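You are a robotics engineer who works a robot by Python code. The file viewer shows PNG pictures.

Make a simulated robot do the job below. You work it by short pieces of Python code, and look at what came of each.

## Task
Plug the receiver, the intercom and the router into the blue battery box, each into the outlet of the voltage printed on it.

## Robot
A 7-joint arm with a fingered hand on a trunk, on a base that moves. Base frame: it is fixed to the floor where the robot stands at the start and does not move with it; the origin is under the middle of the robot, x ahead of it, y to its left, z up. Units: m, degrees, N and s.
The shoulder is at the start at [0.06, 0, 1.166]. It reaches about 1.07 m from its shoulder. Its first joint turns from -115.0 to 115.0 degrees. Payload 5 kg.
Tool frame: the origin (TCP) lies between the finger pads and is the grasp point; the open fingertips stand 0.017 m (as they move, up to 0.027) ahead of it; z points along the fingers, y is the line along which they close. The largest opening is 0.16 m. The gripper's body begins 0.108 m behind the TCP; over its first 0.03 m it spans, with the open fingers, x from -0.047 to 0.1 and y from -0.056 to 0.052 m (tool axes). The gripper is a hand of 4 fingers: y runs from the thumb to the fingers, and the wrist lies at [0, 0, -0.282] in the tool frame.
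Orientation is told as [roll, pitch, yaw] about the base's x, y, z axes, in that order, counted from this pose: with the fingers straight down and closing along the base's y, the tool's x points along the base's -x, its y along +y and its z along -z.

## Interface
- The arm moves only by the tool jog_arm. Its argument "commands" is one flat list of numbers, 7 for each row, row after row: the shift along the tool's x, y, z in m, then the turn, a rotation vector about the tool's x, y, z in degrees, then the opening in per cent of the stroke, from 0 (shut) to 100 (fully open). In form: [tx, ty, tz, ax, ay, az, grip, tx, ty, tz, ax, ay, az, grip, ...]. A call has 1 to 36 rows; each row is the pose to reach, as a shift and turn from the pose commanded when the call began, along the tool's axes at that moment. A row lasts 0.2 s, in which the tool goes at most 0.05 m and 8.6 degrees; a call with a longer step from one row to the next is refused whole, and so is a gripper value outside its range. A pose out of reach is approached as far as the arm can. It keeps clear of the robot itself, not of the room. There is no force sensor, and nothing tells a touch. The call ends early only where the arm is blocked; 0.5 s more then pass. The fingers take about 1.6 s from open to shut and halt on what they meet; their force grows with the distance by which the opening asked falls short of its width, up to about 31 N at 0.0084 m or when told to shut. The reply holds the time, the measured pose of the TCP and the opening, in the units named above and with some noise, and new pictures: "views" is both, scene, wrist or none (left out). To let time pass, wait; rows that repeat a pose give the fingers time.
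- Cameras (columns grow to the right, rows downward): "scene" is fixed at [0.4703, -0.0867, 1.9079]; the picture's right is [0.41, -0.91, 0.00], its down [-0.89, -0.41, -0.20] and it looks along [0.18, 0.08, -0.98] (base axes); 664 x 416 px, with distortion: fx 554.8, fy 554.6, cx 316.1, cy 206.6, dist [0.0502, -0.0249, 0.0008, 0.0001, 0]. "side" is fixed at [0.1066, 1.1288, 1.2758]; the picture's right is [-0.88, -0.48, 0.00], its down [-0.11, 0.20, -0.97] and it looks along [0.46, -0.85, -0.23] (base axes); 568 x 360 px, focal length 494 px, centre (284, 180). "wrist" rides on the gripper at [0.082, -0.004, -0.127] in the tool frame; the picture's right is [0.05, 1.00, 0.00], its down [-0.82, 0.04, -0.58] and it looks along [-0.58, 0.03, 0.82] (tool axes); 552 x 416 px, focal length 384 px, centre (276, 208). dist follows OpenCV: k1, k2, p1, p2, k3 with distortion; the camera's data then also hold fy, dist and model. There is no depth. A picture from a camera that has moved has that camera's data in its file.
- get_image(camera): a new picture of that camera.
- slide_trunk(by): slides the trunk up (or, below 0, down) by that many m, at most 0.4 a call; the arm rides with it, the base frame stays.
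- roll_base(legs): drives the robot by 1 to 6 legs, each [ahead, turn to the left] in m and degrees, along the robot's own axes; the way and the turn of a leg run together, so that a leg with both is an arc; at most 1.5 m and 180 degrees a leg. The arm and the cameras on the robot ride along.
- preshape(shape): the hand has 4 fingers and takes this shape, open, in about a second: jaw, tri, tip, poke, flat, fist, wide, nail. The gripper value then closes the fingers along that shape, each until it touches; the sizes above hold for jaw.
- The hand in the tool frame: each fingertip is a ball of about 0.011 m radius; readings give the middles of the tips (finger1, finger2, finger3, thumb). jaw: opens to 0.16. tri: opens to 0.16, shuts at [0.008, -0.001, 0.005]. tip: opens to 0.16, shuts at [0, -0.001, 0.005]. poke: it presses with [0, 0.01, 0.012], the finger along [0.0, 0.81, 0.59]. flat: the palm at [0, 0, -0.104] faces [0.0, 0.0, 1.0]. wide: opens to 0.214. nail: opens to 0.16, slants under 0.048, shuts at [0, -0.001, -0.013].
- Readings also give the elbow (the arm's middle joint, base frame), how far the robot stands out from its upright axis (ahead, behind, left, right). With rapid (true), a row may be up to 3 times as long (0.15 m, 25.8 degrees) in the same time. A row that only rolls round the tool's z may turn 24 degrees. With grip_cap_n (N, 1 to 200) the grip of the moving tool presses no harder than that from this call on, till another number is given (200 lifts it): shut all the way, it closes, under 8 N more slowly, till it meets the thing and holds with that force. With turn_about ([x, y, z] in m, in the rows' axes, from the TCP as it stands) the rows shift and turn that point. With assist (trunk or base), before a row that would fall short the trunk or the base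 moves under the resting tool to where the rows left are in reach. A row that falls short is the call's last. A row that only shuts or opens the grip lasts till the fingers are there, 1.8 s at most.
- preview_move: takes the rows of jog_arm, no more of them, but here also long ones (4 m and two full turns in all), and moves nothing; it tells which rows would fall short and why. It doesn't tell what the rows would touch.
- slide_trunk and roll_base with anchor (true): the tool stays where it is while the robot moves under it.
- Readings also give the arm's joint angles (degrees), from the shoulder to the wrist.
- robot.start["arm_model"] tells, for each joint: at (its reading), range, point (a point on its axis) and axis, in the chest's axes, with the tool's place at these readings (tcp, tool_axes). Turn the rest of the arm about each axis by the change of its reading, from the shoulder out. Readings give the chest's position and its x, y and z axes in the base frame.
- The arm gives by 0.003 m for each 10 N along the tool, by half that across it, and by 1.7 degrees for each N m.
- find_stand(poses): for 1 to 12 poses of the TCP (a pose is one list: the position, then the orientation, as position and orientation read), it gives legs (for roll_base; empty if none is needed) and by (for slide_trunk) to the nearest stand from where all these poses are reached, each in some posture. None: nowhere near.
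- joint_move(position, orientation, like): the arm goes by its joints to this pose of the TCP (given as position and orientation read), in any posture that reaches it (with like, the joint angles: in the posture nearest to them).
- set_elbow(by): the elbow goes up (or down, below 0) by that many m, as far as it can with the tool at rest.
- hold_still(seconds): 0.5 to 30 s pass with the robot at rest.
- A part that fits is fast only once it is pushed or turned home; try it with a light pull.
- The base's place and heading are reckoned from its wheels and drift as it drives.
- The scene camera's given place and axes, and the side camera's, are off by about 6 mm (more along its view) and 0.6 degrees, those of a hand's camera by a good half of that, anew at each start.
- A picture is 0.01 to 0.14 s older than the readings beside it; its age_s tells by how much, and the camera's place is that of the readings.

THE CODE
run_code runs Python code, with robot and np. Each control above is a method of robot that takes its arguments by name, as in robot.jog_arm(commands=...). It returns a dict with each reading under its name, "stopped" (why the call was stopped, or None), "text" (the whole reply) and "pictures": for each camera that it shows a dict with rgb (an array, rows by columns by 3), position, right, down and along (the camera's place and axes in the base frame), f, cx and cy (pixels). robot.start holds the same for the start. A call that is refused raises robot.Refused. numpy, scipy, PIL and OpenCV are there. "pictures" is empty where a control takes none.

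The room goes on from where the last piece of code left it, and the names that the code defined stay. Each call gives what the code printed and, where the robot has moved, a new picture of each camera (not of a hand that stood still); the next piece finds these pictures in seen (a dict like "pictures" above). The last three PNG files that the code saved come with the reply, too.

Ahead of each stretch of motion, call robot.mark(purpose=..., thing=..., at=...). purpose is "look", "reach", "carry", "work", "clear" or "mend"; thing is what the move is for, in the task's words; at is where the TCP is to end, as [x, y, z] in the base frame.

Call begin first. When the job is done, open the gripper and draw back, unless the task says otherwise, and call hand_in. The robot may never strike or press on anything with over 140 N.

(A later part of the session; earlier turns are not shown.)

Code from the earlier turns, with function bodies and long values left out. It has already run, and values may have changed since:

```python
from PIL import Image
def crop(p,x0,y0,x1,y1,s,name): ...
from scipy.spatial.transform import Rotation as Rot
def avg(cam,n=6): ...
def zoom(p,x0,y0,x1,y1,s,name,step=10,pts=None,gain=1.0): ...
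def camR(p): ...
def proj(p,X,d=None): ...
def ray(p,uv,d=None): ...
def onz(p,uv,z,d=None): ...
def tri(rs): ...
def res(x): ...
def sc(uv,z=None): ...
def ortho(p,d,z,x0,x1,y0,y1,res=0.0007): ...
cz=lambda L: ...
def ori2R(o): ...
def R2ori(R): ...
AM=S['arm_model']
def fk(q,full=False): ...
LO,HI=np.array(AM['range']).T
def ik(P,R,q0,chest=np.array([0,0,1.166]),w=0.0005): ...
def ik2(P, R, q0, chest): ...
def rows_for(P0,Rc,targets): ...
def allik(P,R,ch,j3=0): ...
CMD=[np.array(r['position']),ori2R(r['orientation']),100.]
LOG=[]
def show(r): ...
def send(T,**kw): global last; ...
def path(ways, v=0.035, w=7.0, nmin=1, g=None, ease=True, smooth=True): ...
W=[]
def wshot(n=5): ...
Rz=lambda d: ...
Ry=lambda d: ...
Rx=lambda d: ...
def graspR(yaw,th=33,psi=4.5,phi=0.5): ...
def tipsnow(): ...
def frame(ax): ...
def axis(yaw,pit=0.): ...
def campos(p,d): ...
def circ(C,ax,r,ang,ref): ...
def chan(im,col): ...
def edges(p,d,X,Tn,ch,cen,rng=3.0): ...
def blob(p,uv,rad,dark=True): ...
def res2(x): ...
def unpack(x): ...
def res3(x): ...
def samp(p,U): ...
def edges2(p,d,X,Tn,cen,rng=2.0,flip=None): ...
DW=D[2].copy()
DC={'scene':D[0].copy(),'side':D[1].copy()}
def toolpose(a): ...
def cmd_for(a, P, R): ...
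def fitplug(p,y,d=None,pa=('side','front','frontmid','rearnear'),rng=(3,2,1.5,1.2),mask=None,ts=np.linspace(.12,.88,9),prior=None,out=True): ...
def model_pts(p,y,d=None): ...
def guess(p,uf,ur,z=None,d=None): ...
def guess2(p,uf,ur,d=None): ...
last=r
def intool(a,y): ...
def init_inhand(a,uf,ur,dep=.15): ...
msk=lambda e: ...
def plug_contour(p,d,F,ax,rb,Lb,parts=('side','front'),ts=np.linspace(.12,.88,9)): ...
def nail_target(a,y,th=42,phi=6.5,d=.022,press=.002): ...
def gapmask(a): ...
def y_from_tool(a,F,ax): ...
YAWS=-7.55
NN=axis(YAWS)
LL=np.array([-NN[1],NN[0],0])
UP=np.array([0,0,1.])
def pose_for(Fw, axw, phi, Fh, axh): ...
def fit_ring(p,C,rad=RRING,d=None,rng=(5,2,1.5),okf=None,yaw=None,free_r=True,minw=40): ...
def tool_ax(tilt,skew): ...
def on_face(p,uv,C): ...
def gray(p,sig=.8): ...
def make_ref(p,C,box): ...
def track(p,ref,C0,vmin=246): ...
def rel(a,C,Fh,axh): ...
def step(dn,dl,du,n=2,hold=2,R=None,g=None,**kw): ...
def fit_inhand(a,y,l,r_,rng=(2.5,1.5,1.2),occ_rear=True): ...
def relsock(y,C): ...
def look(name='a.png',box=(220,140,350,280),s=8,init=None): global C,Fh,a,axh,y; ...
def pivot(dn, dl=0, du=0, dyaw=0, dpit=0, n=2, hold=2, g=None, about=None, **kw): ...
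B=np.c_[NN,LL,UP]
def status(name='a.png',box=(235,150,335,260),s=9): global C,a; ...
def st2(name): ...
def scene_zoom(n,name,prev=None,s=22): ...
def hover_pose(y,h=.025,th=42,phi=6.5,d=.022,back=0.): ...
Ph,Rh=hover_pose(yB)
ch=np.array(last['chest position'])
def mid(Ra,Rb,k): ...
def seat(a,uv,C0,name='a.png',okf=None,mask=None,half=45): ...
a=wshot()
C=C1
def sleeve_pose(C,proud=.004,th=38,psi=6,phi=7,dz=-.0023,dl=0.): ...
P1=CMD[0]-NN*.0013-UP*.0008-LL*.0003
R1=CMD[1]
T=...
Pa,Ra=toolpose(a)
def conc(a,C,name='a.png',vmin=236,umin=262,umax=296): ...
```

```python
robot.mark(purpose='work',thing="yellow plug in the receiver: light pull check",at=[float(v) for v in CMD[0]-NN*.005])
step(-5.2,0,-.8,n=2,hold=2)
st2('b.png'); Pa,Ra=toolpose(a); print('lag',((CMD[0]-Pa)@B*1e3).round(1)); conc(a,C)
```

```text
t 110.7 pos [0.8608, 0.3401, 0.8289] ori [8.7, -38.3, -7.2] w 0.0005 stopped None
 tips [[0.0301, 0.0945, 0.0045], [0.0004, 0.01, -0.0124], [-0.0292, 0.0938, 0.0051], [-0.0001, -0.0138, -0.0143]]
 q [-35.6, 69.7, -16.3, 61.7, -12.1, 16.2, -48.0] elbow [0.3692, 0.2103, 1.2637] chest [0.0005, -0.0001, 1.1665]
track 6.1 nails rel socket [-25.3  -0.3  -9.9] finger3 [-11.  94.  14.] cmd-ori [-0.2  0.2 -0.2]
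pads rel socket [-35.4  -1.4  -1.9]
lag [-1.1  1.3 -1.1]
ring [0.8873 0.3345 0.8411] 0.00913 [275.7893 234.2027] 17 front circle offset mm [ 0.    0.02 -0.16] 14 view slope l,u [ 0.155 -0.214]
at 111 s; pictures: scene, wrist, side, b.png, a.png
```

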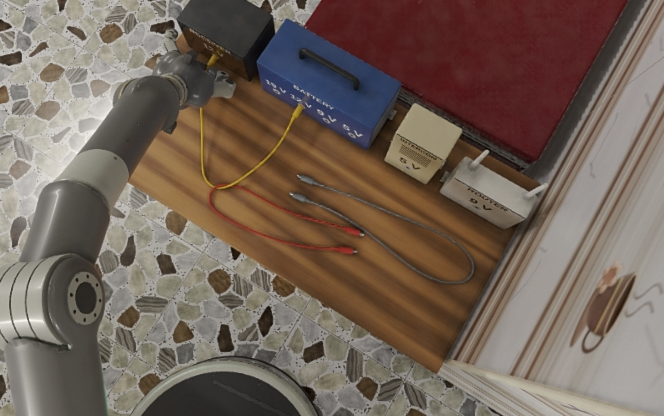

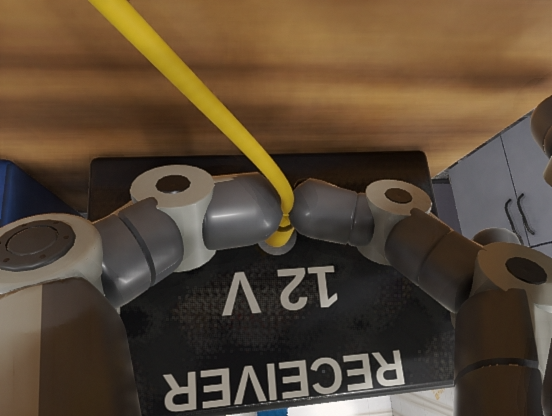

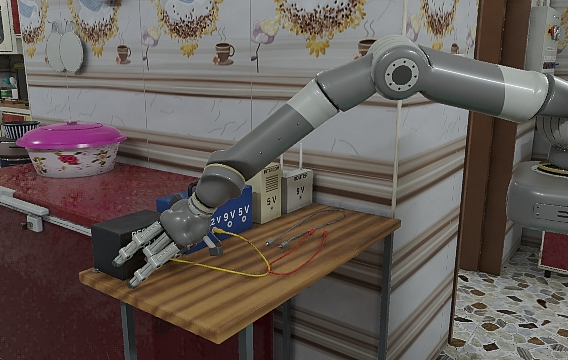

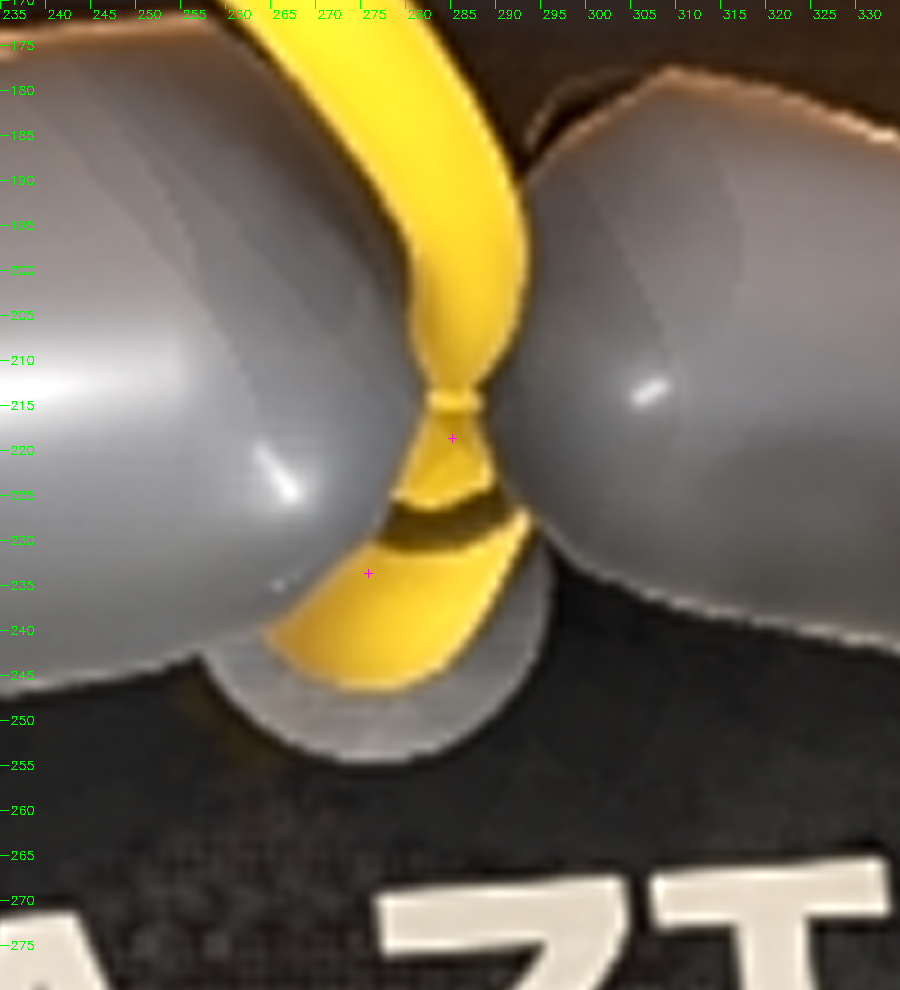

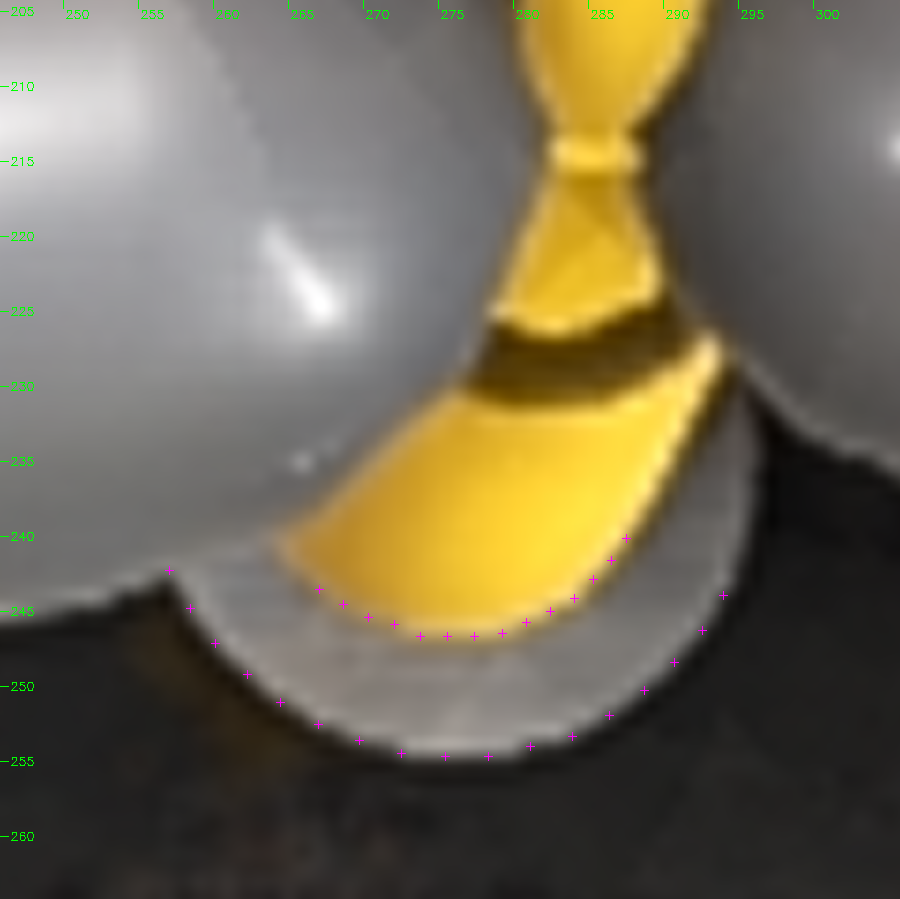

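```python
r=robot.preview_move(commands=[0,0,-.01,0,0,0,0]); print([k for k in r.keys()])
print(AM)
print(robot.start['text'][:3000])
for i,r in enumerate(LOG): print(i,r['t'],r['position'],r['orientation'],r['joint angles'],r['elbow'])
```

```text
-0.0001, -0.0002], [-0.0001, 1.0, 0.0012], [0.0002, 0.0012, -1.0]]}
t: 0.0
position: [0.4217, 0.3448, 1.1683]
orientation: [0.1, 0.1, 0.1]
grip_width: 0.1602
shape: jaw
fingertips: [[0.0298, 0.0896, 0.0069], [-0.0003, 0.0898, 0.0067], [-0.0299, 0.09, 0.0076], [0.0001, -0.0926, 0.0041]]
joint angles: [-14.5, 13.2, 34.0, 97.2, -32.4, 85.3, -64.5]
elbow: [0.1704, 0.0524, 1.5365]
trunk travel left (down, up): [-0.775, 0.215]
robot x, y, heading: [-0.0036, -0.0021, -0.1]
stands out: [0.483, 0.302, 0.448, 0.345]
chest position: [0.001, 0.0005, 1.1658]
chest axes: [[1.0, 0.0, 0.0], [0.0, 1.0, -0.0002], [0.0, 0.0002, 1.0]]
0 3.0 [0.5618, 0.3109, 1.09] [-0.3, -12.0, 8.0] [-11.1, 22.5, 29.2, 97.6, -38.1, 62.9, -66.3] [0.2334, 0.0536, 1.5079]
1 7.7 [0.667, 0.2962, 0.8662] [0.6, -32.9, 96.0] [21.0, 72.3, 58.6, 80.8, -44.9, 53.5, -171.7] [0.4211, -0.1018, 1.2636]
2 9.8 [0.6698, 0.3091, 0.8196] [0.3, -33.5, 91.4] [19.6, 75.6, 55.9, 81.5, -44.7, 44.8, -165.2] [0.4278, -0.0984, 1.2369]
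3 12.0 [0.6705, 0.3081, 0.8195] [0.3, -33.5, 91.4] [19.5, 75.7, 55.9, 81.1, -44.6, 45.3, -165.5] [0.4278, -0.0984, 1.2369]
4 13.7 [0.6718, 0.308, 0.8578] [0.7, -33.3, 91.3] [20.3, 72.2, 57.5, 82.2, -43.9, 48.1, -165.3] [0.4228, -0.0992, 1.2619]
5 16.0 [0.6715, 0.309, 0.8178] [-0.8, -48.1, 87.6] [30.7, 88.5, 66.5, 85.1, -48.0, 38.8, -167.5] [0.4126, -0.1695, 1.1596]
6 17.1 [0.6703, 0.3067, 0.818] [-1.0, -48.4, 88.1] [31.3, 88.7, 66.5, 85.3, -48.1, 38.8, -168.0] [0.4093, -0.1692, 1.1565]
7 19.4 [0.6694, 0.306, 0.8186] [0.3, -48.0, 86.9] [31.1, 88.4, 66.4, 85.1, -47.9, 39.7, -167.6] [0.4095, -0.1677, 1.1601]
8 21.0 [0.6705, 0.3046, 0.8417] [-0.5, -48.1, 87.4] [31.8, 86.2, 67.3, 86.7, -47.6, 39.9, -166.6] [0.41, -0.1752, 1.1781]
9 23.3 [0.6687, 0.3082, 0.818] [-2.7, -50.0, 88.0] [33.3, 91.2, 68.8, 87.3, -52.5, 36.9, -164.8] [0.4023, -0.1799, 1.1385]
10 25.0 [0.667, 0.3074, 0.8202] [-1.5, -49.9, 87.3] [33.2, 90.9, 68.9, 87.2, -52.3, 37.7, -164.6] [0.4038, -0.1797, 1.1434]
11 26.5 [0.6689, 0.3091, 0.827] [-3.2, -50.0, 88.5] [33.5, 90.1, 69.1, 88.3, -52.4, 36.7, -164.0] [0.403, -0.1847, 1.1464]
12 28.4 [0.6674, 0.3137, 0.8513] [3.1, -20.7, 98.5] [11.7, 73.1, 58.0, 72.7, -59.3, 66.4, -167.0] [0.4369, -0.0436, 1.2539]
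13 34.2 [0.6679, 0.3138, 0.8259] [3.1, -20.8, 98.5] [11.2, 75.2, 57.0, 72.2, -59.6, 64.4, -166.8] [0.437, -0.0396, 1.2382]
14 36.1 [0.6677, 0.3152, 0.8024] [3.3, -20.5, 99.5] [9.8, 77.6, 55.8, 69.8, -59.9, 64.2, -168.6] [0.4442, -0.0313, 1.2228]
15 37.8 [0.6669, 0.3161, 0.8022] [3.4, -20.3, 99.4] [9.8, 77.5, 55.8, 70.1, -59.9, 64.2, -168.3] [0.4417, -0.03, 1.2223]
16 39.3 [0.6673, 0.3149, 0.8323] [2.8, -20.4, 99.5] [11.1, 75.5, 57.8, 71.9, -61.0, 65.5, -167.4] [0.4383, -0.0398, 1.243]
17 40.7 [0.6673, 0.3151, 0.8322] [2.8, -20.4, 99.5] [11.1, 75.5, 57.8, 71.8, -61.0, 65.5, -167.4] [0.4383, -0.0398, 1.243]
18 44.0 [0.6842, 0.3127, 0.8078] [5.8, -16.9, 86.0] [7.6, 76.6, 53.8, 67.6, -60.4, 64.4, -155.1] [0.4417, -0.0182, 1.2346]
19 45.9 [0.6856, 0.2993, 0.8316] [9.2, -41.8, 81.9] [25.6, 86.2, 67.0, 75.5, -50.4, 54.4, -167.4] [0.4241, -0.1348, 1.1765]
20 47.8 [0.6842, 0.3054, 0.8062] [8.1, -41.7, 82.3] [25.1, 89.0, 66.7, 75.0, -52.7, 52.0, -166.4] [0.4242, -0.1317, 1.1555]
21 49.9 [0.6836, 0.3054, 0.8062] [9.1, -41.5, 81.4] [25.0, 88.8, 66.7, 74.8, -52.5, 53.0, -166.3] [0.4264, -0.1279, 1.1563]
22 51.6 [0.6852, 0.3053, 0.8408] [8.3, -41.6, 82.0] [25.9, 85.5, 67.8, 77.1, -51.9, 53.4, -164.8] [0.4269, -0.1362, 1.1834]
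23 56.1 [0.7602, 0.1372, 0.8828] [5.7, -40.6, -13.9] [-35.7, 47.9, -24.2, 103.8, 15.8, -6.9, -66.0] [0.3192, 0.1694, 1.3978]
24 57.7 [0.8106, 0.1354, 0.8354] [4.0, -39.6, -11.3] [-30.0, 57.2, -21.0, 91.4, 12.6, -3.2, -67.2] [0.3662, 0.1591, 1.3446]
25 58.9 [0.8221, 0.1353, 0.8396] [3.8, -39.2, -11.0] [-29.5, 57.8, -21.2, 88.4, 11.4, -0.1, -68.0] [0.3676, 0.1575, 1.3407]
26 59.6 [0.8257, 0.1345, 0.8411] [3.8, -39.2, -11.0] [-29.2, 57.8, -21.1, 88.1, 11.2, 0.2, -68.2] [0.3722, 0.158, 1.3387]
27 60.7 [0.8298, 0.1329, 0.8408] [3.8, -39.2, -11.0] [-28.8, 58.2, -20.9, 87.1, 10.9, 0.9, -68.4] [0.3699, 0.1545, 1.3381]
28 62.2 [0.8366, 0.132, 0.8398] [3.7, -39.3, -10.8] [-28.1, 58.7, -20.6, 85.9, 10.5, 1.3, -68.7] [0.3739, 0.152, 1.3355]
29 63.3 [0.8348, 0.1329, 0.8419] [3.5, -39.3, -10.6] [-28.2, 58.7, -20.6, 85.9, 10.4, 1.3, -68.8] [0.3739, 0.152, 1.3355]
30 64.2 [0.8362, 0.1333, 0.8423] [3.9, -39.3, -10.6] [-27.6, 58.8, -19.9, 85.7, 10.2, 1.0, -69.0] [0.3768, 0.149, 1.3352]
31 64.9 [0.8361, 0.133, 0.8426] [3.8, -39.3, -10.6] [-27.7, 58.7, -20.1, 85.7, 10.2, 1.1, -69.0] [0.3768, 0.149, 1.3352]
32 65.8 [0.8378, 0.1335, 0.8402] [3.7, -39.3, -10.1] [-27.1, 58.8, -19.5, 85.4, 9.8, 1.2, -69.4] [0.3827, 0.1478, 1.3335]
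33 66.7 [0.8412, 0.1309, 0.8425] [3.3, -39.5, -8.1] [-25.2, 58.5, -17.6, 85.1, 8.4, 0.6, -70.9] [0.3818, 0.1392, 1.3371]
34 68.9 [0.8426, 0.1271, 0.8394] [3.8, -39.2, -10.0] [-25.9, 58.7, -18.6, 85.0, 9.1, 1.2, -69.8] [0.3818, 0.1415, 1.3363]
35 70.2 [0.8234, 0.134, 0.8365] [5.6, -45.1, -8.2] [-25.7, 57.2, -16.5, 93.2, 11.4, -14.3, -67.0] [0.3745, 0.1403, 1.344]
36 71.9 [0.8241, 0.1338, 0.8388] [5.6, -45.1, -8.1] [-25.4, 57.0, -16.4, 93.1, 11.1, -14.1, -67.1] [0.3754, 0.1365, 1.3445]
37 73.2 [0.8305, 0.1328, 0.8381] [5.7, -45.0, -8.1] [-25.0, 57.6, -16.2, 91.8, 10.6, -13.2, -67.2] [0.378, 0.1363, 1.3406]
38 73.9 [0.8303, 0.1328, 0.8404] [5.9, -45.2, -6.4] [-22.8, 56.9, -14.1, 92.2, 8.4, -14.2, -67.6] [0.3808, 0.1241, 1.3458]
39 74.8 [0.8329, 0.1316, 0.8405] [6.1, -45.1, -6.6] [-22.6, 57.1, -13.9, 91.7, 8.1, -13.8, -67.7] [0.3836, 0.1252, 1.3455]
40 76.7 [0.8321, 0.1311, 0.8405] [5.9, -45.3, -6.5] [-22.6, 57.0, -13.9, 92.2, 8.1, -14.4, -67.5] [0.3806, 0.1223, 1.346]
41 78.0 [0.8305, 0.1337, 0.8293] [11.1, -45.3, -8.5] [-15.1, 57.2, -5.6, 92.7, 6.7, -18.5, -69.6] [0.3945, 0.0864, 1.3425]
42 79.7 [0.8314, 0.133, 0.829] [11.2, -45.2, -8.6] [-15.0, 57.2, -5.5, 92.7, 6.7, -18.3, -69.6] [0.3963, 0.087, 1.3458]
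43 80.7 [0.8302, 0.1325, 0.8297] [11.1, -45.1, -8.6] [-15.0, 57.1, -5.5, 92.6, 6.5, -17.9, -69.6] [0.3998, 0.0854, 1.3436]
44 81.8 [0.833, 0.1347, 0.8298] [11.1, -45.0, -8.6] [-14.8, 57.5, -5.4, 91.9, 6.2, -17.5, -69.6] [0.396, 0.0862, 1.3396]
45 82.7 [0.8328, 0.1348, 0.8301] [11.1, -45.2, -8.6] [-15.1, 57.3, -5.6, 92.3, 6.5, -18.0, -69.5] [0.3956, 0.0882, 1.3427]
46 85.0 [0.8216, 0.1353, 0.8603] [11.1, -45.5, -8.6] [-16.0, 53.0, -6.2, 95.9, 6.3, -17.3, -69.4] [0.3811, 0.087, 1.3673]
47 88.6 [0.6266, 0.2915, 0.8315] [9.1, -41.8, 85.1] [33.0, 89.6, 72.4, 87.7, -63.1, 54.6, -160.2] [0.4035, -0.1766, 1.1542]
48 89.6 [0.6294, 0.2921, 0.8041] [8.1, -41.7, 84.1] [32.6, 91.3, 70.6, 87.6, -63.9, 50.6, -158.2] [0.4053, -0.1776, 1.1452]
49 91.5 [0.6278, 0.2916, 0.8057] [8.2, -41.7, 84.0] [32.7, 91.2, 70.5, 87.7, -63.9, 50.6, -158.1] [0.4067, -0.1768, 1.1457]
50 92.8 [0.6288, 0.2924, 0.8306] [8.4, -41.6, 84.0] [33.4, 89.1, 72.5, 89.1, -64.1, 52.4, -156.7] [0.4062, -0.1822, 1.156]
51 97.3 [0.8358, 0.3431, 0.8337] [8.4, -38.1, -15.0] [-43.4, 69.5, -25.0, 64.5, -10.6, 20.0, -37.4] [0.3429, 0.246, 1.2689]
52 98.7 [0.8519, 0.3424, 0.8393] [7.4, -32.3, -12.4] [-35.2, 70.0, -15.7, 55.4, -12.5, 30.7, -50.5] [0.3735, 0.2075, 1.2659]
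53 99.8 [0.858, 0.3423, 0.8408] [7.5, -32.3, -12.5] [-34.6, 71.1, -15.4, 53.2, -12.7, 31.9, -51.2] [0.3771, 0.2064, 1.2553]
54 101.3 [0.8598, 0.3408, 0.8408] [7.5, -32.2, -12.5] [-34.1, 71.4, -15.1, 52.3, -12.7, 32.6, -51.8] [0.3768, 0.203, 1.2521]
55 102.6 [0.8637, 0.3397, 0.839] [7.4, -32.2, -12.4] [-33.8, 72.1, -14.9, 51.0, -12.9, 33.2, -52.3] [0.3825, 0.2032, 1.2478]
56 105.6 [0.8569, 0.3418, 0.8291] [8.7, -38.3, -7.2] [-36.1, 69.3, -16.7, 62.5, -11.9, 15.7, -47.6] [0.3719, 0.2112, 1.2669]
57 108.1 [0.856, 0.3395, 0.8279] [8.7, -38.2, -7.3] [-36.0, 69.5, -16.6, 62.4, -11.9, 16.0, -47.6] [0.372, 0.2128, 1.2648]
58 109.4 [0.8593, 0.3402, 0.8279] [8.7, -38.2, -7.3] [-35.4, 70.1, -16.2, 61.0, -12.2, 16.8, -48.2] [0.3721, 0.2088, 1.2619]
59 110.7 [0.8608, 0.3401, 0.8289] [8.7, -38.3, -7.2] [-35.6, 69.7, -16.3, 61.7, -12.1, 16.2, -48.0] [0.3692, 0.2103, 1.2637]
at 111 s; pictures: scene, wrist, side
```

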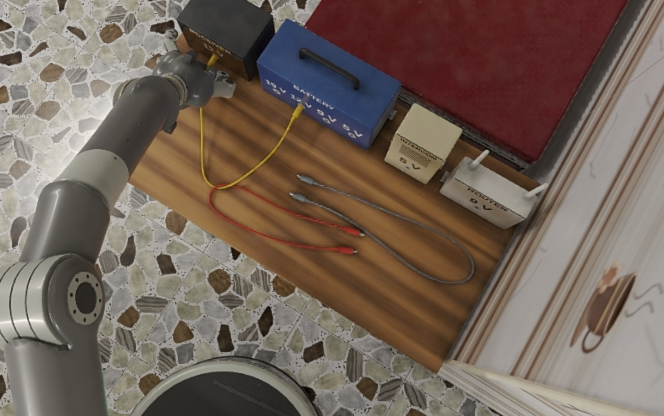

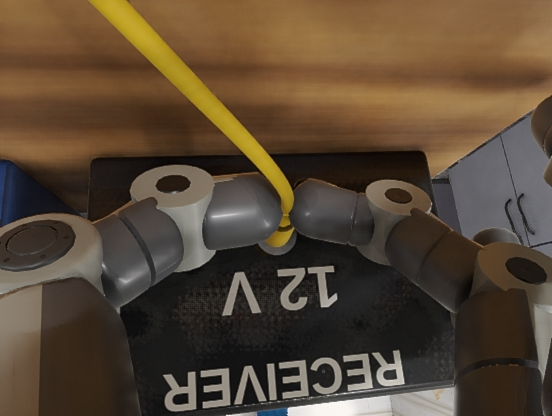

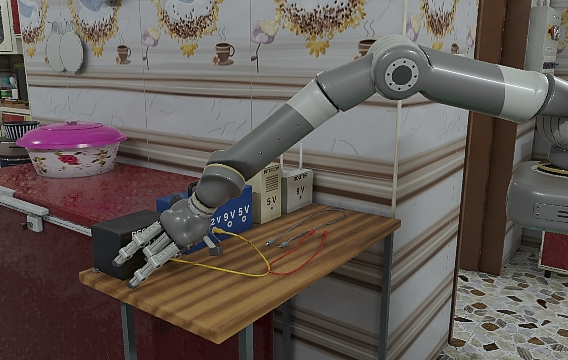

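```python
r=robot.preview_move(commands=[0,0,-.01,0,0,0,0]); print([k for k in r.keys()]); print(AM)
def jac(q):
    P,R=fk(q); J=np.zeros((6,7))
    for i in range(7):
        d=np.zeros(7); d[i]=.01; P2,R2=fk(q+d); J[:3,i]=(P2-P)/np.radians(.01); J[3:,i]=Rot.from_matrix(R2@R.T).as_rotvec()/np.radians(.01)
    return P,R,J
def simik(q,T,ch,sub=4,lam=1e-3,Wt=np.ones(7)):
    q=np.array(q,float); out=[]; P0,R0s=fk(q); P0=P0+ch
    for P,R,g in T:
        for s in range(sub):
            k=(s+1)/sub; Pk=P0+(P-P0)*k; Rk=mid(R0s,R,k)
            for it in range(2):
                p,r_,J=jac(q); e=np.r_[Pk-ch-p,Rot.from_matrix(Rk@r_.T).as_rotvec()]
                Jw=J*Wt; q=np.clip(q+np.degrees(Wt*(Jw.T@np.linalg.solve(Jw@Jw.T+lam**2*np.eye(6),e))),LO,HI)
        P0,R0s=P,R; out.append(q.copy())
    return np.array(out)
# replay b12 -> yellow B
sv=[CMD[0].copy(),CMD[1].copy(),CMD[2]]
CMD[0]=np.array(LOG[46]['position']); CMD[1]=ori2R(LOG[46]['orientation']); P0,R0_=CMD[0].copy(),CMD[1].copy()
Tt=path([(P0-NN*.05+UP*.035+LL*.03,mid(R0_,Rh,.15)),(Ph+np.array([.03,-.03,.045]),mid(R0_,Rh,.8)),(Ph,Rh)],v=.03,w=7,g=13)
CMD[:]=sv
print(simik(LOG[46]['joint angles'],Tt,ch).round(0))
c,_=avg('scene',8); zoom(c,195,160,485,300,4.5,'a.png',step=20,gain=1.3);zoom(c,280,165,375,265,10,'b.png',step=5,gain=1.3);
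```

```text
['stopped', 'text', 'every row is in reach', 'fingertips at the last pose, as now bent (base frame)', 'pictures']
{'at': [-14.54, 13.21, 34.0, 97.22, -32.44, 85.33, -64.52], 'range': [[-112.0, 112.0], [-18.0, 155.0], [-147.0, 147.0], [2.0, 147.0], [-164.0, 164.0], [-164.0, 164.0], [-172.0, 172.0]], 'point': [[0.06, -0.0002, -0.0999], [0.06, -0.0002, 0.0001], [0.0856, 0.0065, 0.1131], [0.1708, 0.0514, 0.3692], [0.2592, 0.1493, 0.3675], [0.4217, 0.3446, 0.2845], [0.4217, 0.3447, 0.2145]], 'axis': [[0.0, 0.0002, -1.0], [-0.2511, 0.968, 0.0001], [0.2211, 0.0572, 0.9736], [-0.7351, 0.6658, 0.1278], [0.608, 0.7309, -0.3102], [-0.3725, 0.7823, -0.4993], [0.0002, 0.0012, -1.0]], 'slides': [False, False, False, False, False, False, False], 'tcp': [0.4218, 0.345, 0.0028], 'tool_axes': [[-1.0, -0.0001, -0.0002], [-0.0001, 1.0, 0.0012], [0.0002, 0.0012, -1.0]]}
[[ -14.   51.   -4.   98.    3.  -18.  -70.]
 [ -10.   47.    2.  102.   -4.  -18.  -71.]
 [  -5.   45.    7.  105.  -11.  -18.  -72.]
 [   1.   45.   14.  106.  -20.  -17.  -72.]
 [   8.   46.   21.  107.  -30.  -15.  -73.]
 [  15.   49.   29.  107.  -42.  -12.  -74.]
 [  24.   53.   40.  107.  -54.   -5.  -77.]
 [  33.   61.   52.  106.  -64.    6.  -85.]
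 [  38.   69.   61.  104.  -67.   17. -100.]
 [  40.   75.   66.  102.  -66.   26. -114.]
 [  40.   79.   70.  100.  -65.   33. -126.]
 [  39.   82.   72.   97.  -64.   40. -136.]
 [  37.   85.   72.   94.  -64.   46. -146.]
 [  35.   88.   72.   90.  -63.   51. -155.]
 [  33.   90.   72.   88.  -63.   54. -160.]]
at 111 s; pictures: scene, wrist, side, a.png, b.png
```

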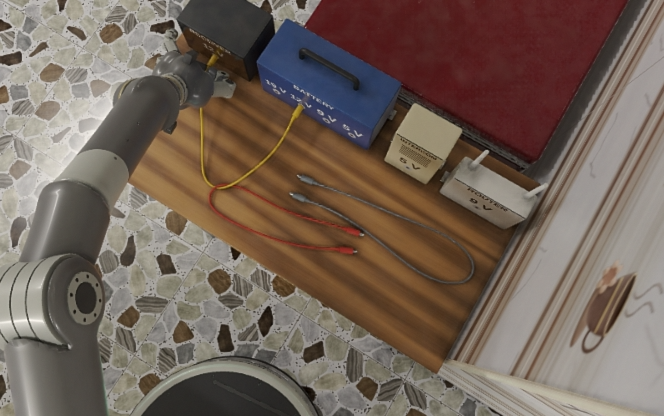

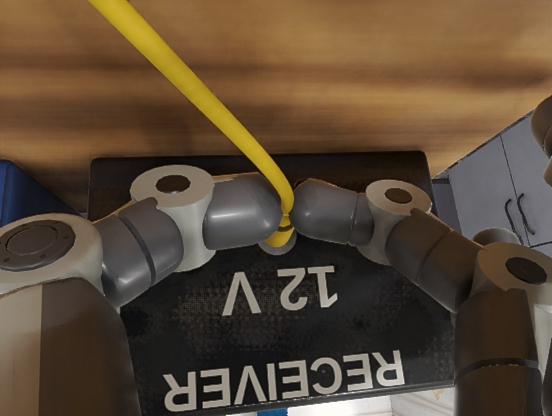

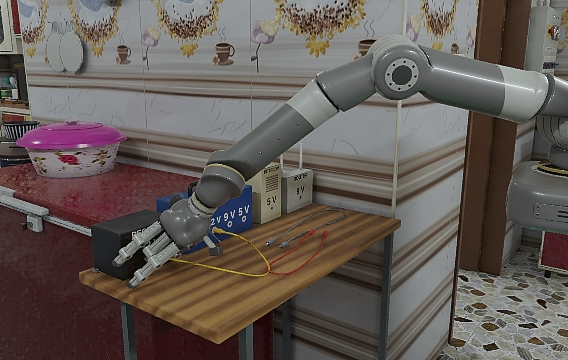

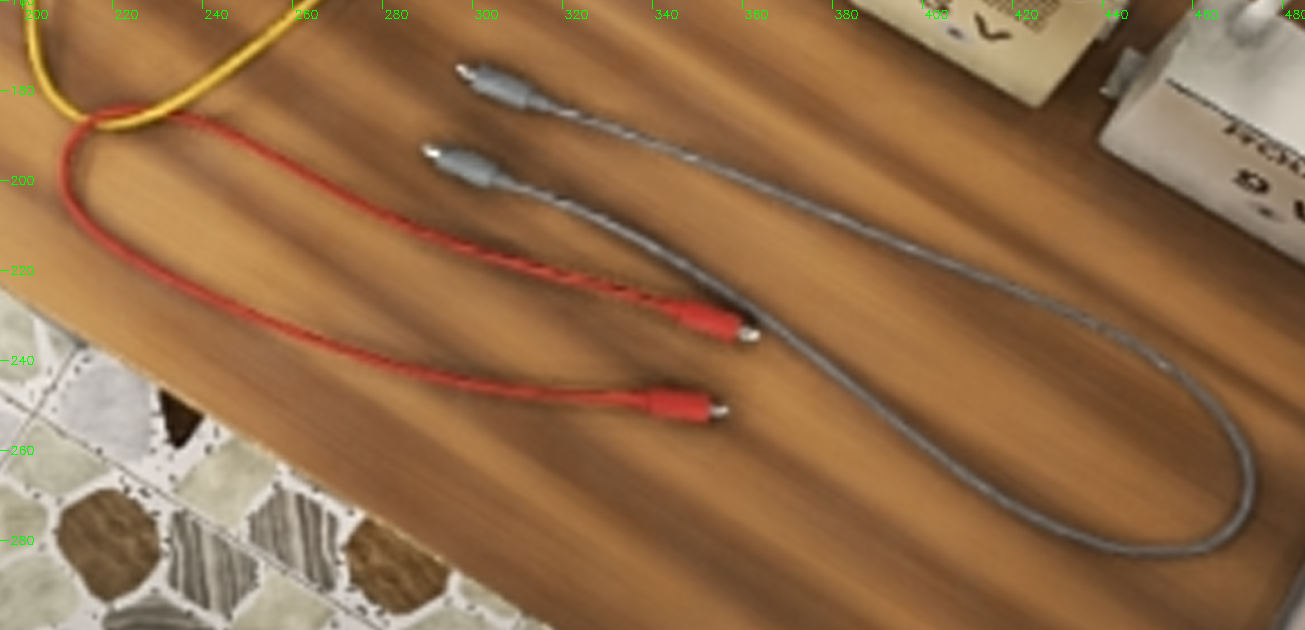

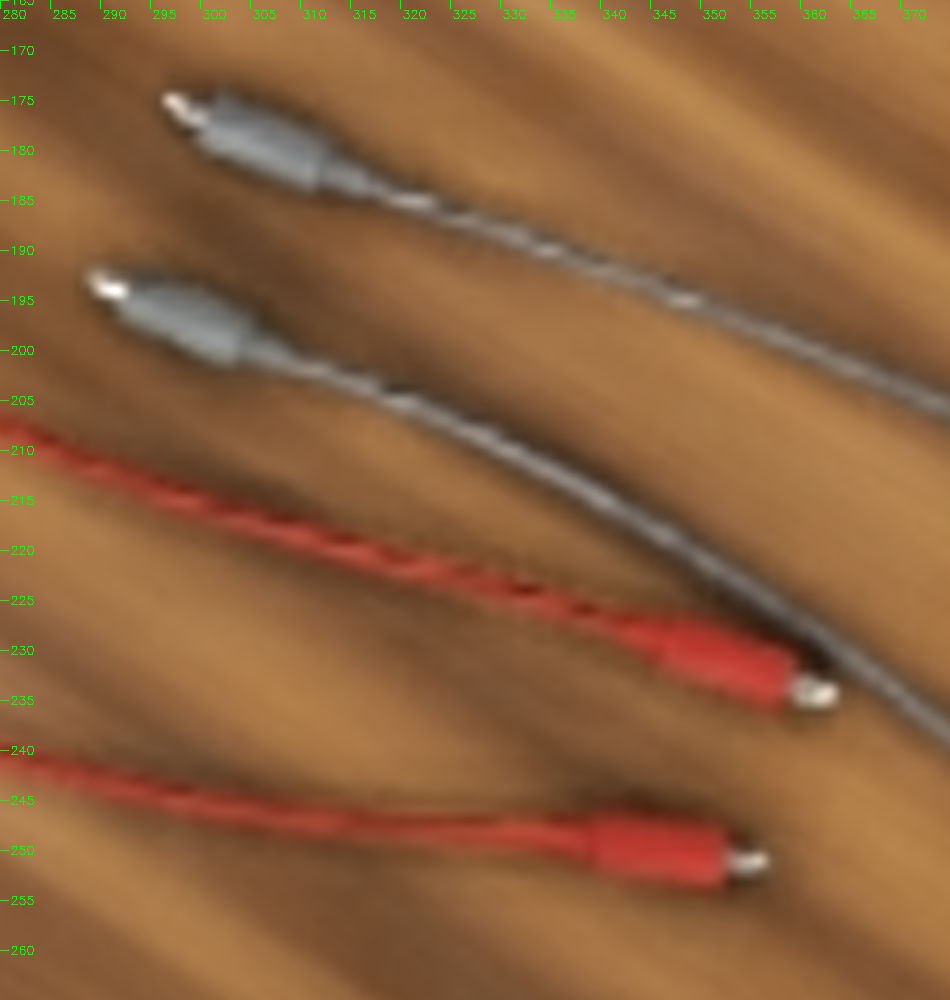

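```python
gA=guess(c,(300.2,176.8),(312.2,181.4),d=DC['scene']); gB=guess(c,(292.3,194.6),(304.2,199.2),d=DC['scene'])
rA=guess(c,(358.8,233),(346.6,229.6),d=DC['scene']); rB=guess(c,(352.4,250.8),(339.2,249.1),d=DC['scene'])
print(gA,gB,rA,rB,sep='\n')
WC=np.array([.51,-.335]); WD=np.array([.29,-.03]); WD/=np.linalg.norm(WD); WN=np.array([-WD[1],WD[0]])
def wall(p):
    u,v=(p[:2]-WC)@WD,(p[:2]-WC)@WN
    return max(-u,v) if (u>0 or v<0) else np.hypot(u,v)
def clear(q,ch):
    P,R,pts=fk(q,1); pts=[p+ch for p in pts]
    ln=[pts[1]+(pts[3]-pts[1])*k for k in np.linspace(0,1,8)]+[pts[3]+(pts[5]-pts[3])*k for k in np.linspace(0,1,12)]
    return min(wall(p) for p in ln),pts[3]
def report(Q,ch,ev=2):
    for q in list(Q[::ev])+[Q[-1]]:
        d,e=clear(q,ch); print(q.round(0),'wall',round(d,3),'elbow',e.round(2))
def plan(P,R,ways,**kw):
    sv=list(CMD); CMD[0],CMD[1]=np.array(P),R
    T=path(ways,**kw); CMD[:]=sv; return T
PA,RA=hover_pose(gA); P0,R0_=CMD[0]-NN*.01+UP*.03,CMD[1].copy()
T1=plan(P0,R0_,[(P0-NN*.06+UP*.035-LL*.03,mid(R0_,RA,.15)),(PA+np.array([-.01,.02,.05]),mid(R0_,RA,.85)),(PA,RA)],v=.03,w=7)
Q1=simik(last['joint angles'],[(P0,R0_,0)]+T1,ch); report(Q1,ch); print(np.linalg.norm(fk(Q1[-1])[0]+ch-PA))
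for j3 in(-30,0,30,60): print(j3,[q.round(0) for q in allik(PA,RA,ch,j3)])
```

```text
[ 0.7283  0.0675  0.807  92.5176  0.    ]
[ 0.6875  0.0666  0.807  92.511   0.    ]
[  0.6699  -0.0888   0.807  -81.6976   0.    ]
[  0.6316  -0.0913   0.807  -73.2453   0.    ]
[-37.  65. -16.  67. -12.  16. -48.] wall 0.532 elbow [0.36 0.21 1.29]
[-33.  55. -10.  82. -14.   6. -54.] wall 0.521 elbow [0.35 0.18 1.36]
[-16.  49.   7.  92. -23.  -1. -64.] wall 0.453 elbow [0.37 0.09 1.39]
[ 12.  53.  33.  98. -40.   2. -80.] wall 0.315 elbow [ 0.39 -0.05  1.38]
[  37.   67.   58.   97.  -52.   21. -110.] wall 0.2 elbow [ 0.37 -0.19  1.3 ]
[  48.   78.   68.   91.  -53.   42. -143.] wall 0.155 elbow [ 0.35 -0.26  1.23]
[  48.   83.   71.   80.  -54.   63. -171.] wall 0.131 elbow [ 0.34 -0.26  1.2 ]
[  43.   96.   82.   62.  -74.   88. -172.] wall 0.132 elbow [ 0.37 -0.23  1.12]
[  40.  100.   88.   56.  -84.   96. -172.] wall 0.141 elbow [ 0.38 -0.22  1.09]
4.383493989736839e-05
-30 [array([ -2.,  75., -30.,  56.,  36., 104., 109.]), array([  -2.,   75.,  -30.,   56.,  -79., -104.,   -6.])]
0 [array([ 12.,  72.,   0.,  56.,  14.,  89., 123.]), array([  12.,   72.,    0.,   56., -113.,  -89.,   -5.])]
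30 [array([ 26.,  75.,  30.,  56., -13.,  82., 139.]), array([  26.,   75.,   30.,   56., -146.,  -82.,    5.])]
60 [array([ 36.,  86.,  60.,  56., -48.,  84., 154.]), array([  36.,   86.,   60.,   56., -179.,  -84.,   22.])]
at 111 s; pictures: none, as the robot has not moved
```

```python
CR=np.array([.8050,-.2775,.8405]); FhN=np.array([-.019,-.001,.0145]); axN=tool_ax(37,-1)
def pre(C,dyaw=0): return pose_for(C-NN*.024-UP*.006,axis(YAWS+dyaw),6.5,FhN,axN)
PR,RR_=pre(CR)
def carryR(P0,R0_,PR,RR_):
    return plan(P0,R0_,[(np.array([.715,-.03,.89]),mid(R0_,RR_,.35)),(np.array([.70,-.17,.90]),mid(R0_,RR_,.8)),(PR-NN*.03+UP*.025+LL*.015,RR_),(PR,RR_)],v=.025,w=6)
T2=carryR(PA,RA,PR,RR_)
for q0 in (Q1[-1],[12,72,0,56,-113,-89,-5],[-2,75,-30,56,-79,-104,-6]):
    print('---'); Q2=simik(q0,T2,ch); report(Q2,ch,3)
    PB,RB_=hover_pose(gB)
    T3=plan(PR,RR_,[(PR-NN*.04+UP*.06+LL*.04,mid(RR_,RB_,.08)),(PB+np.array([0,-.06,.07]),mid(RR_,RB_,.8)),(PB,RB_)],v=.03,w=7)
    Q3=simik(Q2[-1],T3,ch); print('to B'); report(Q3,ch,4)
```

```text
---
[  43.  102.   91.   60.  -86.   95. -172.] wall 0.133 elbow [ 0.36 -0.23  1.09]
[  56.  103.   95.   78.  -92.   84. -167.] wall 0.1 elbow [ 0.31 -0.29  1.08]
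[  65.  104.   96.   90.  -98.   76. -143.] wall 0.09 elbow [ 0.25 -0.32  1.08]
[  73.  104.   95.  100. -108.   71. -121.] wall 0.087 elbow [ 0.21 -0.35  1.07]
[  79.  104.   94.  105. -120.   69.  -99.] wall 0.088 elbow [ 0.17 -0.36  1.08]
[  80.  104.   93.  104. -132.   70.  -83.] wall 0.078 elbow [ 0.16 -0.36  1.07]
[  76.  107.   92.   94. -138.   68.  -77.] wall 0.054 elbow [ 0.19 -0.35  1.06]
[  74.  107.   92.   92. -137.   67.  -78.] wall 0.052 elbow [ 0.2  -0.35  1.05]
to B
[  75.  106.   92.   94. -136.   68.  -78.] wall 0.053 elbow [ 0.19 -0.35  1.06]
[  79.  104.   95.  102. -123.   69.  -95.] wall 0.067 elbow [ 0.17 -0.36  1.08]
[  76.  104.   95.   98. -105.   72. -127.] wall 0.065 elbow [ 0.19 -0.35  1.08]
[  66.  102.   95.   89.  -93.   82. -158.] wall 0.078 elbow [ 0.25 -0.33  1.09]
[  51.  103.   91.   72.  -89.   93. -172.] wall 0.117 elbow [ 0.33 -0.27  1.08]
[  48.  104.   91.   69.  -89.   95. -172.] wall 0.125 elbow [ 0.34 -0.25  1.07]
---
[  12.   69.   -0.   60. -113.  -86.   -5.] wall 0.209 elbow [ 0.43 -0.08  1.26]
[  14.   58.   -3.   78. -108.  -73.   -7.] wall 0.172 elbow [ 0.4  -0.09  1.34]
[  16.   50.   -5.   90. -102.  -61.   -8.] wall 0.144 elbow [ 0.37 -0.09  1.38]
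[ 18.  45.  -7.  99. -95. -50. -10.] wall 0.123 elbow [ 0.35 -0.1   1.41]
[ 19.  42.  -8. 105. -87. -40. -11.] wall 0.108 elbow [ 0.33 -0.1   1.43]
[ 20.  44.  -9. 104. -79. -31. -10.] wall 0.092 elbow [ 0.34 -0.11  1.42]
[ 20.  53. -10.  94. -78. -25.  -6.] wall 0.076 elbow [ 0.37 -0.12  1.37]
[ 20.  55. -10.  92. -79. -25.  -4.] wall 0.073 elbow [ 0.38 -0.12  1.36]
to B
[ 20.  52. -10.  94. -80. -26.  -4.] wall 0.075 elbow [ 0.37 -0.12  1.37]
[ 21.  44.  -9. 102. -87. -38.  -7.] wall 0.084 elbow [ 0.34 -0.11  1.42]
[ 21.  46.  -7.  98. -97. -54.  -9.] wall 0.09 elbow [ 0.34 -0.11  1.41]
[  18.   50.   -4.   89. -107.  -69.  -10.] wall 0.128 elbow [ 0.37 -0.1   1.38]
[  13.   63.   -1.   72. -114.  -81.  -12.] wall 0.199 elbow [ 0.41 -0.08  1.31]
[  12.   66.   -0.   69. -114.  -83.  -12.] wall 0.211 elbow [ 0.42 -0.08  1.29]
---
[  -3.   73.  -31.   60.  -79. -102.   -7.] wall 0.209 elbow [ 0.44 -0.    1.24]
[ -5.  64. -35.  78. -75. -93.  -8.] wall 0.172 elbow [0.42 0.01 1.31]
[ -7.  58. -39.  90. -71. -85.  -7.] wall 0.144 elbow [0.41 0.02 1.35]
[ -8.  54. -42.  99. -66. -76.  -5.] wall 0.123 elbow [0.39 0.02 1.37]
[ -9.  53. -45. 105. -62. -67.  -2.] wall 0.108 elbow [0.39 0.02 1.38]
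[ -8.  55. -46. 104. -58. -58.   4.] wall 0.092 elbow [0.4  0.02 1.36]
[ -4.  63. -45.  94. -56. -51.  11.] wall 0.076 elbow [0.42 0.   1.31]
[ -4.  65. -44.  91. -57. -51.  12.] wall 0.073 elbow [ 0.42 -0.01  1.3 ]
to B
[ -4.  63. -45.  94. -57. -52.  11.] wall 0.075 elbow [ 0.42 -0.    1.32]
[ -6.  55. -45. 102. -61. -64.   2.] wall 0.084 elbow [0.39 0.01 1.37]
[ -4.  55. -42.  98. -68. -79.  -6.] wall 0.09 elbow [ 0.39 -0.    1.36]
[ -5.  58. -38.  89. -75. -92. -10.] wall 0.128 elbow [0.4  0.   1.35]
[  -5.   68.  -32.   72.  -79. -100.  -14.] wall 0.199 elbow [0.43 0.01 1.28]
[  -5.   70.  -32.   69.  -80. -101.  -15.] wall 0.211 elbow [0.44 0.01 1.26]
at 111 s; pictures: none, as the robot has not moved
```

```python
def joint_axes(q):
    R=np.eye(3); t=np.zeros(3); pts=[]; axs=[]
    for a_,p,ax,qq in zip(AM['at'],AM['point'],AM['axis'],q):
        ax=np.array(ax)/np.linalg.norm(ax); p=np.array(p)
        pts.append(R@p+t); axs.append(R@ax)
        Ri=Rot.from_rotvec(ax*np.radians(qq-a_)).as_matrix(); t=R@(p-Ri@p)+t; R=R@Ri
    return np.array(pts),np.array(axs)
def wristpts(q,ch):
    p,ax=joint_axes(q); p=p+ch
    return np.array([p[5]+ax[5]*k for k in(-.08,-.06,-.04,-.02,0,.02,.04,.06,.08)]+[p[5]-ax[4]*k for k in(.05,.1,.15,.2,.25,.3)]+[p[6],p[3]])
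c,_=avg('scene',6); s_,_=avg('side',6); q=last['joint angles']; X=wristpts(q,np.array(last['chest position'])); print(X.round(3))
zoom(c,60,20,240,160,6,'a.png',step=20,gain=1.5,pts=proj(c,X,DC['scene']))
zoom(s_,150,110,300,260,7,'b.png',step=20,gain=1.3,pts=proj(s_,X,DC['side']))
wp=np.array([[.51,-.335,z] for z in(.6,.8,.9,1.0,1.1,1.2,1.3)]+[[x,-.335-.1034*(x-.51),.801] for x in(.55,.6,.65,.7,.75,.8)])
o1=zoom(c,400,150,664,416,3,'c.png',step=20,gain=1.2,pts=proj(c,wp,DC['scene']))
o2=zoom(s_,290,50,468,316,3,'c.png',step=20,gain=1.2,pts=proj(s_,wp,DC['side']))
Image.fromarray(np.hstack([o1,o2])).save('c.png')
```

```text
[[0.693 0.26  1.101]
 [0.69  0.275 1.088]
 [0.688 0.29  1.074]
 [0.686 0.304 1.061]
 [0.683 0.319 1.047]
 [0.681 0.334 1.034]
 [0.679 0.348 1.021]
 [0.676 0.363 1.007]
 [0.674 0.378 0.994]
 [0.646 0.308 1.079]
 [0.609 0.296 1.11 ]
 [0.572 0.285 1.142]
 [0.535 0.273 1.173]
 [0.497 0.262 1.204]
 [0.46  0.25  1.236]
 [0.727 0.324 0.993]
 [0.373 0.21  1.265]]
at 111 s; pictures: a.png, b.png, c.png
```

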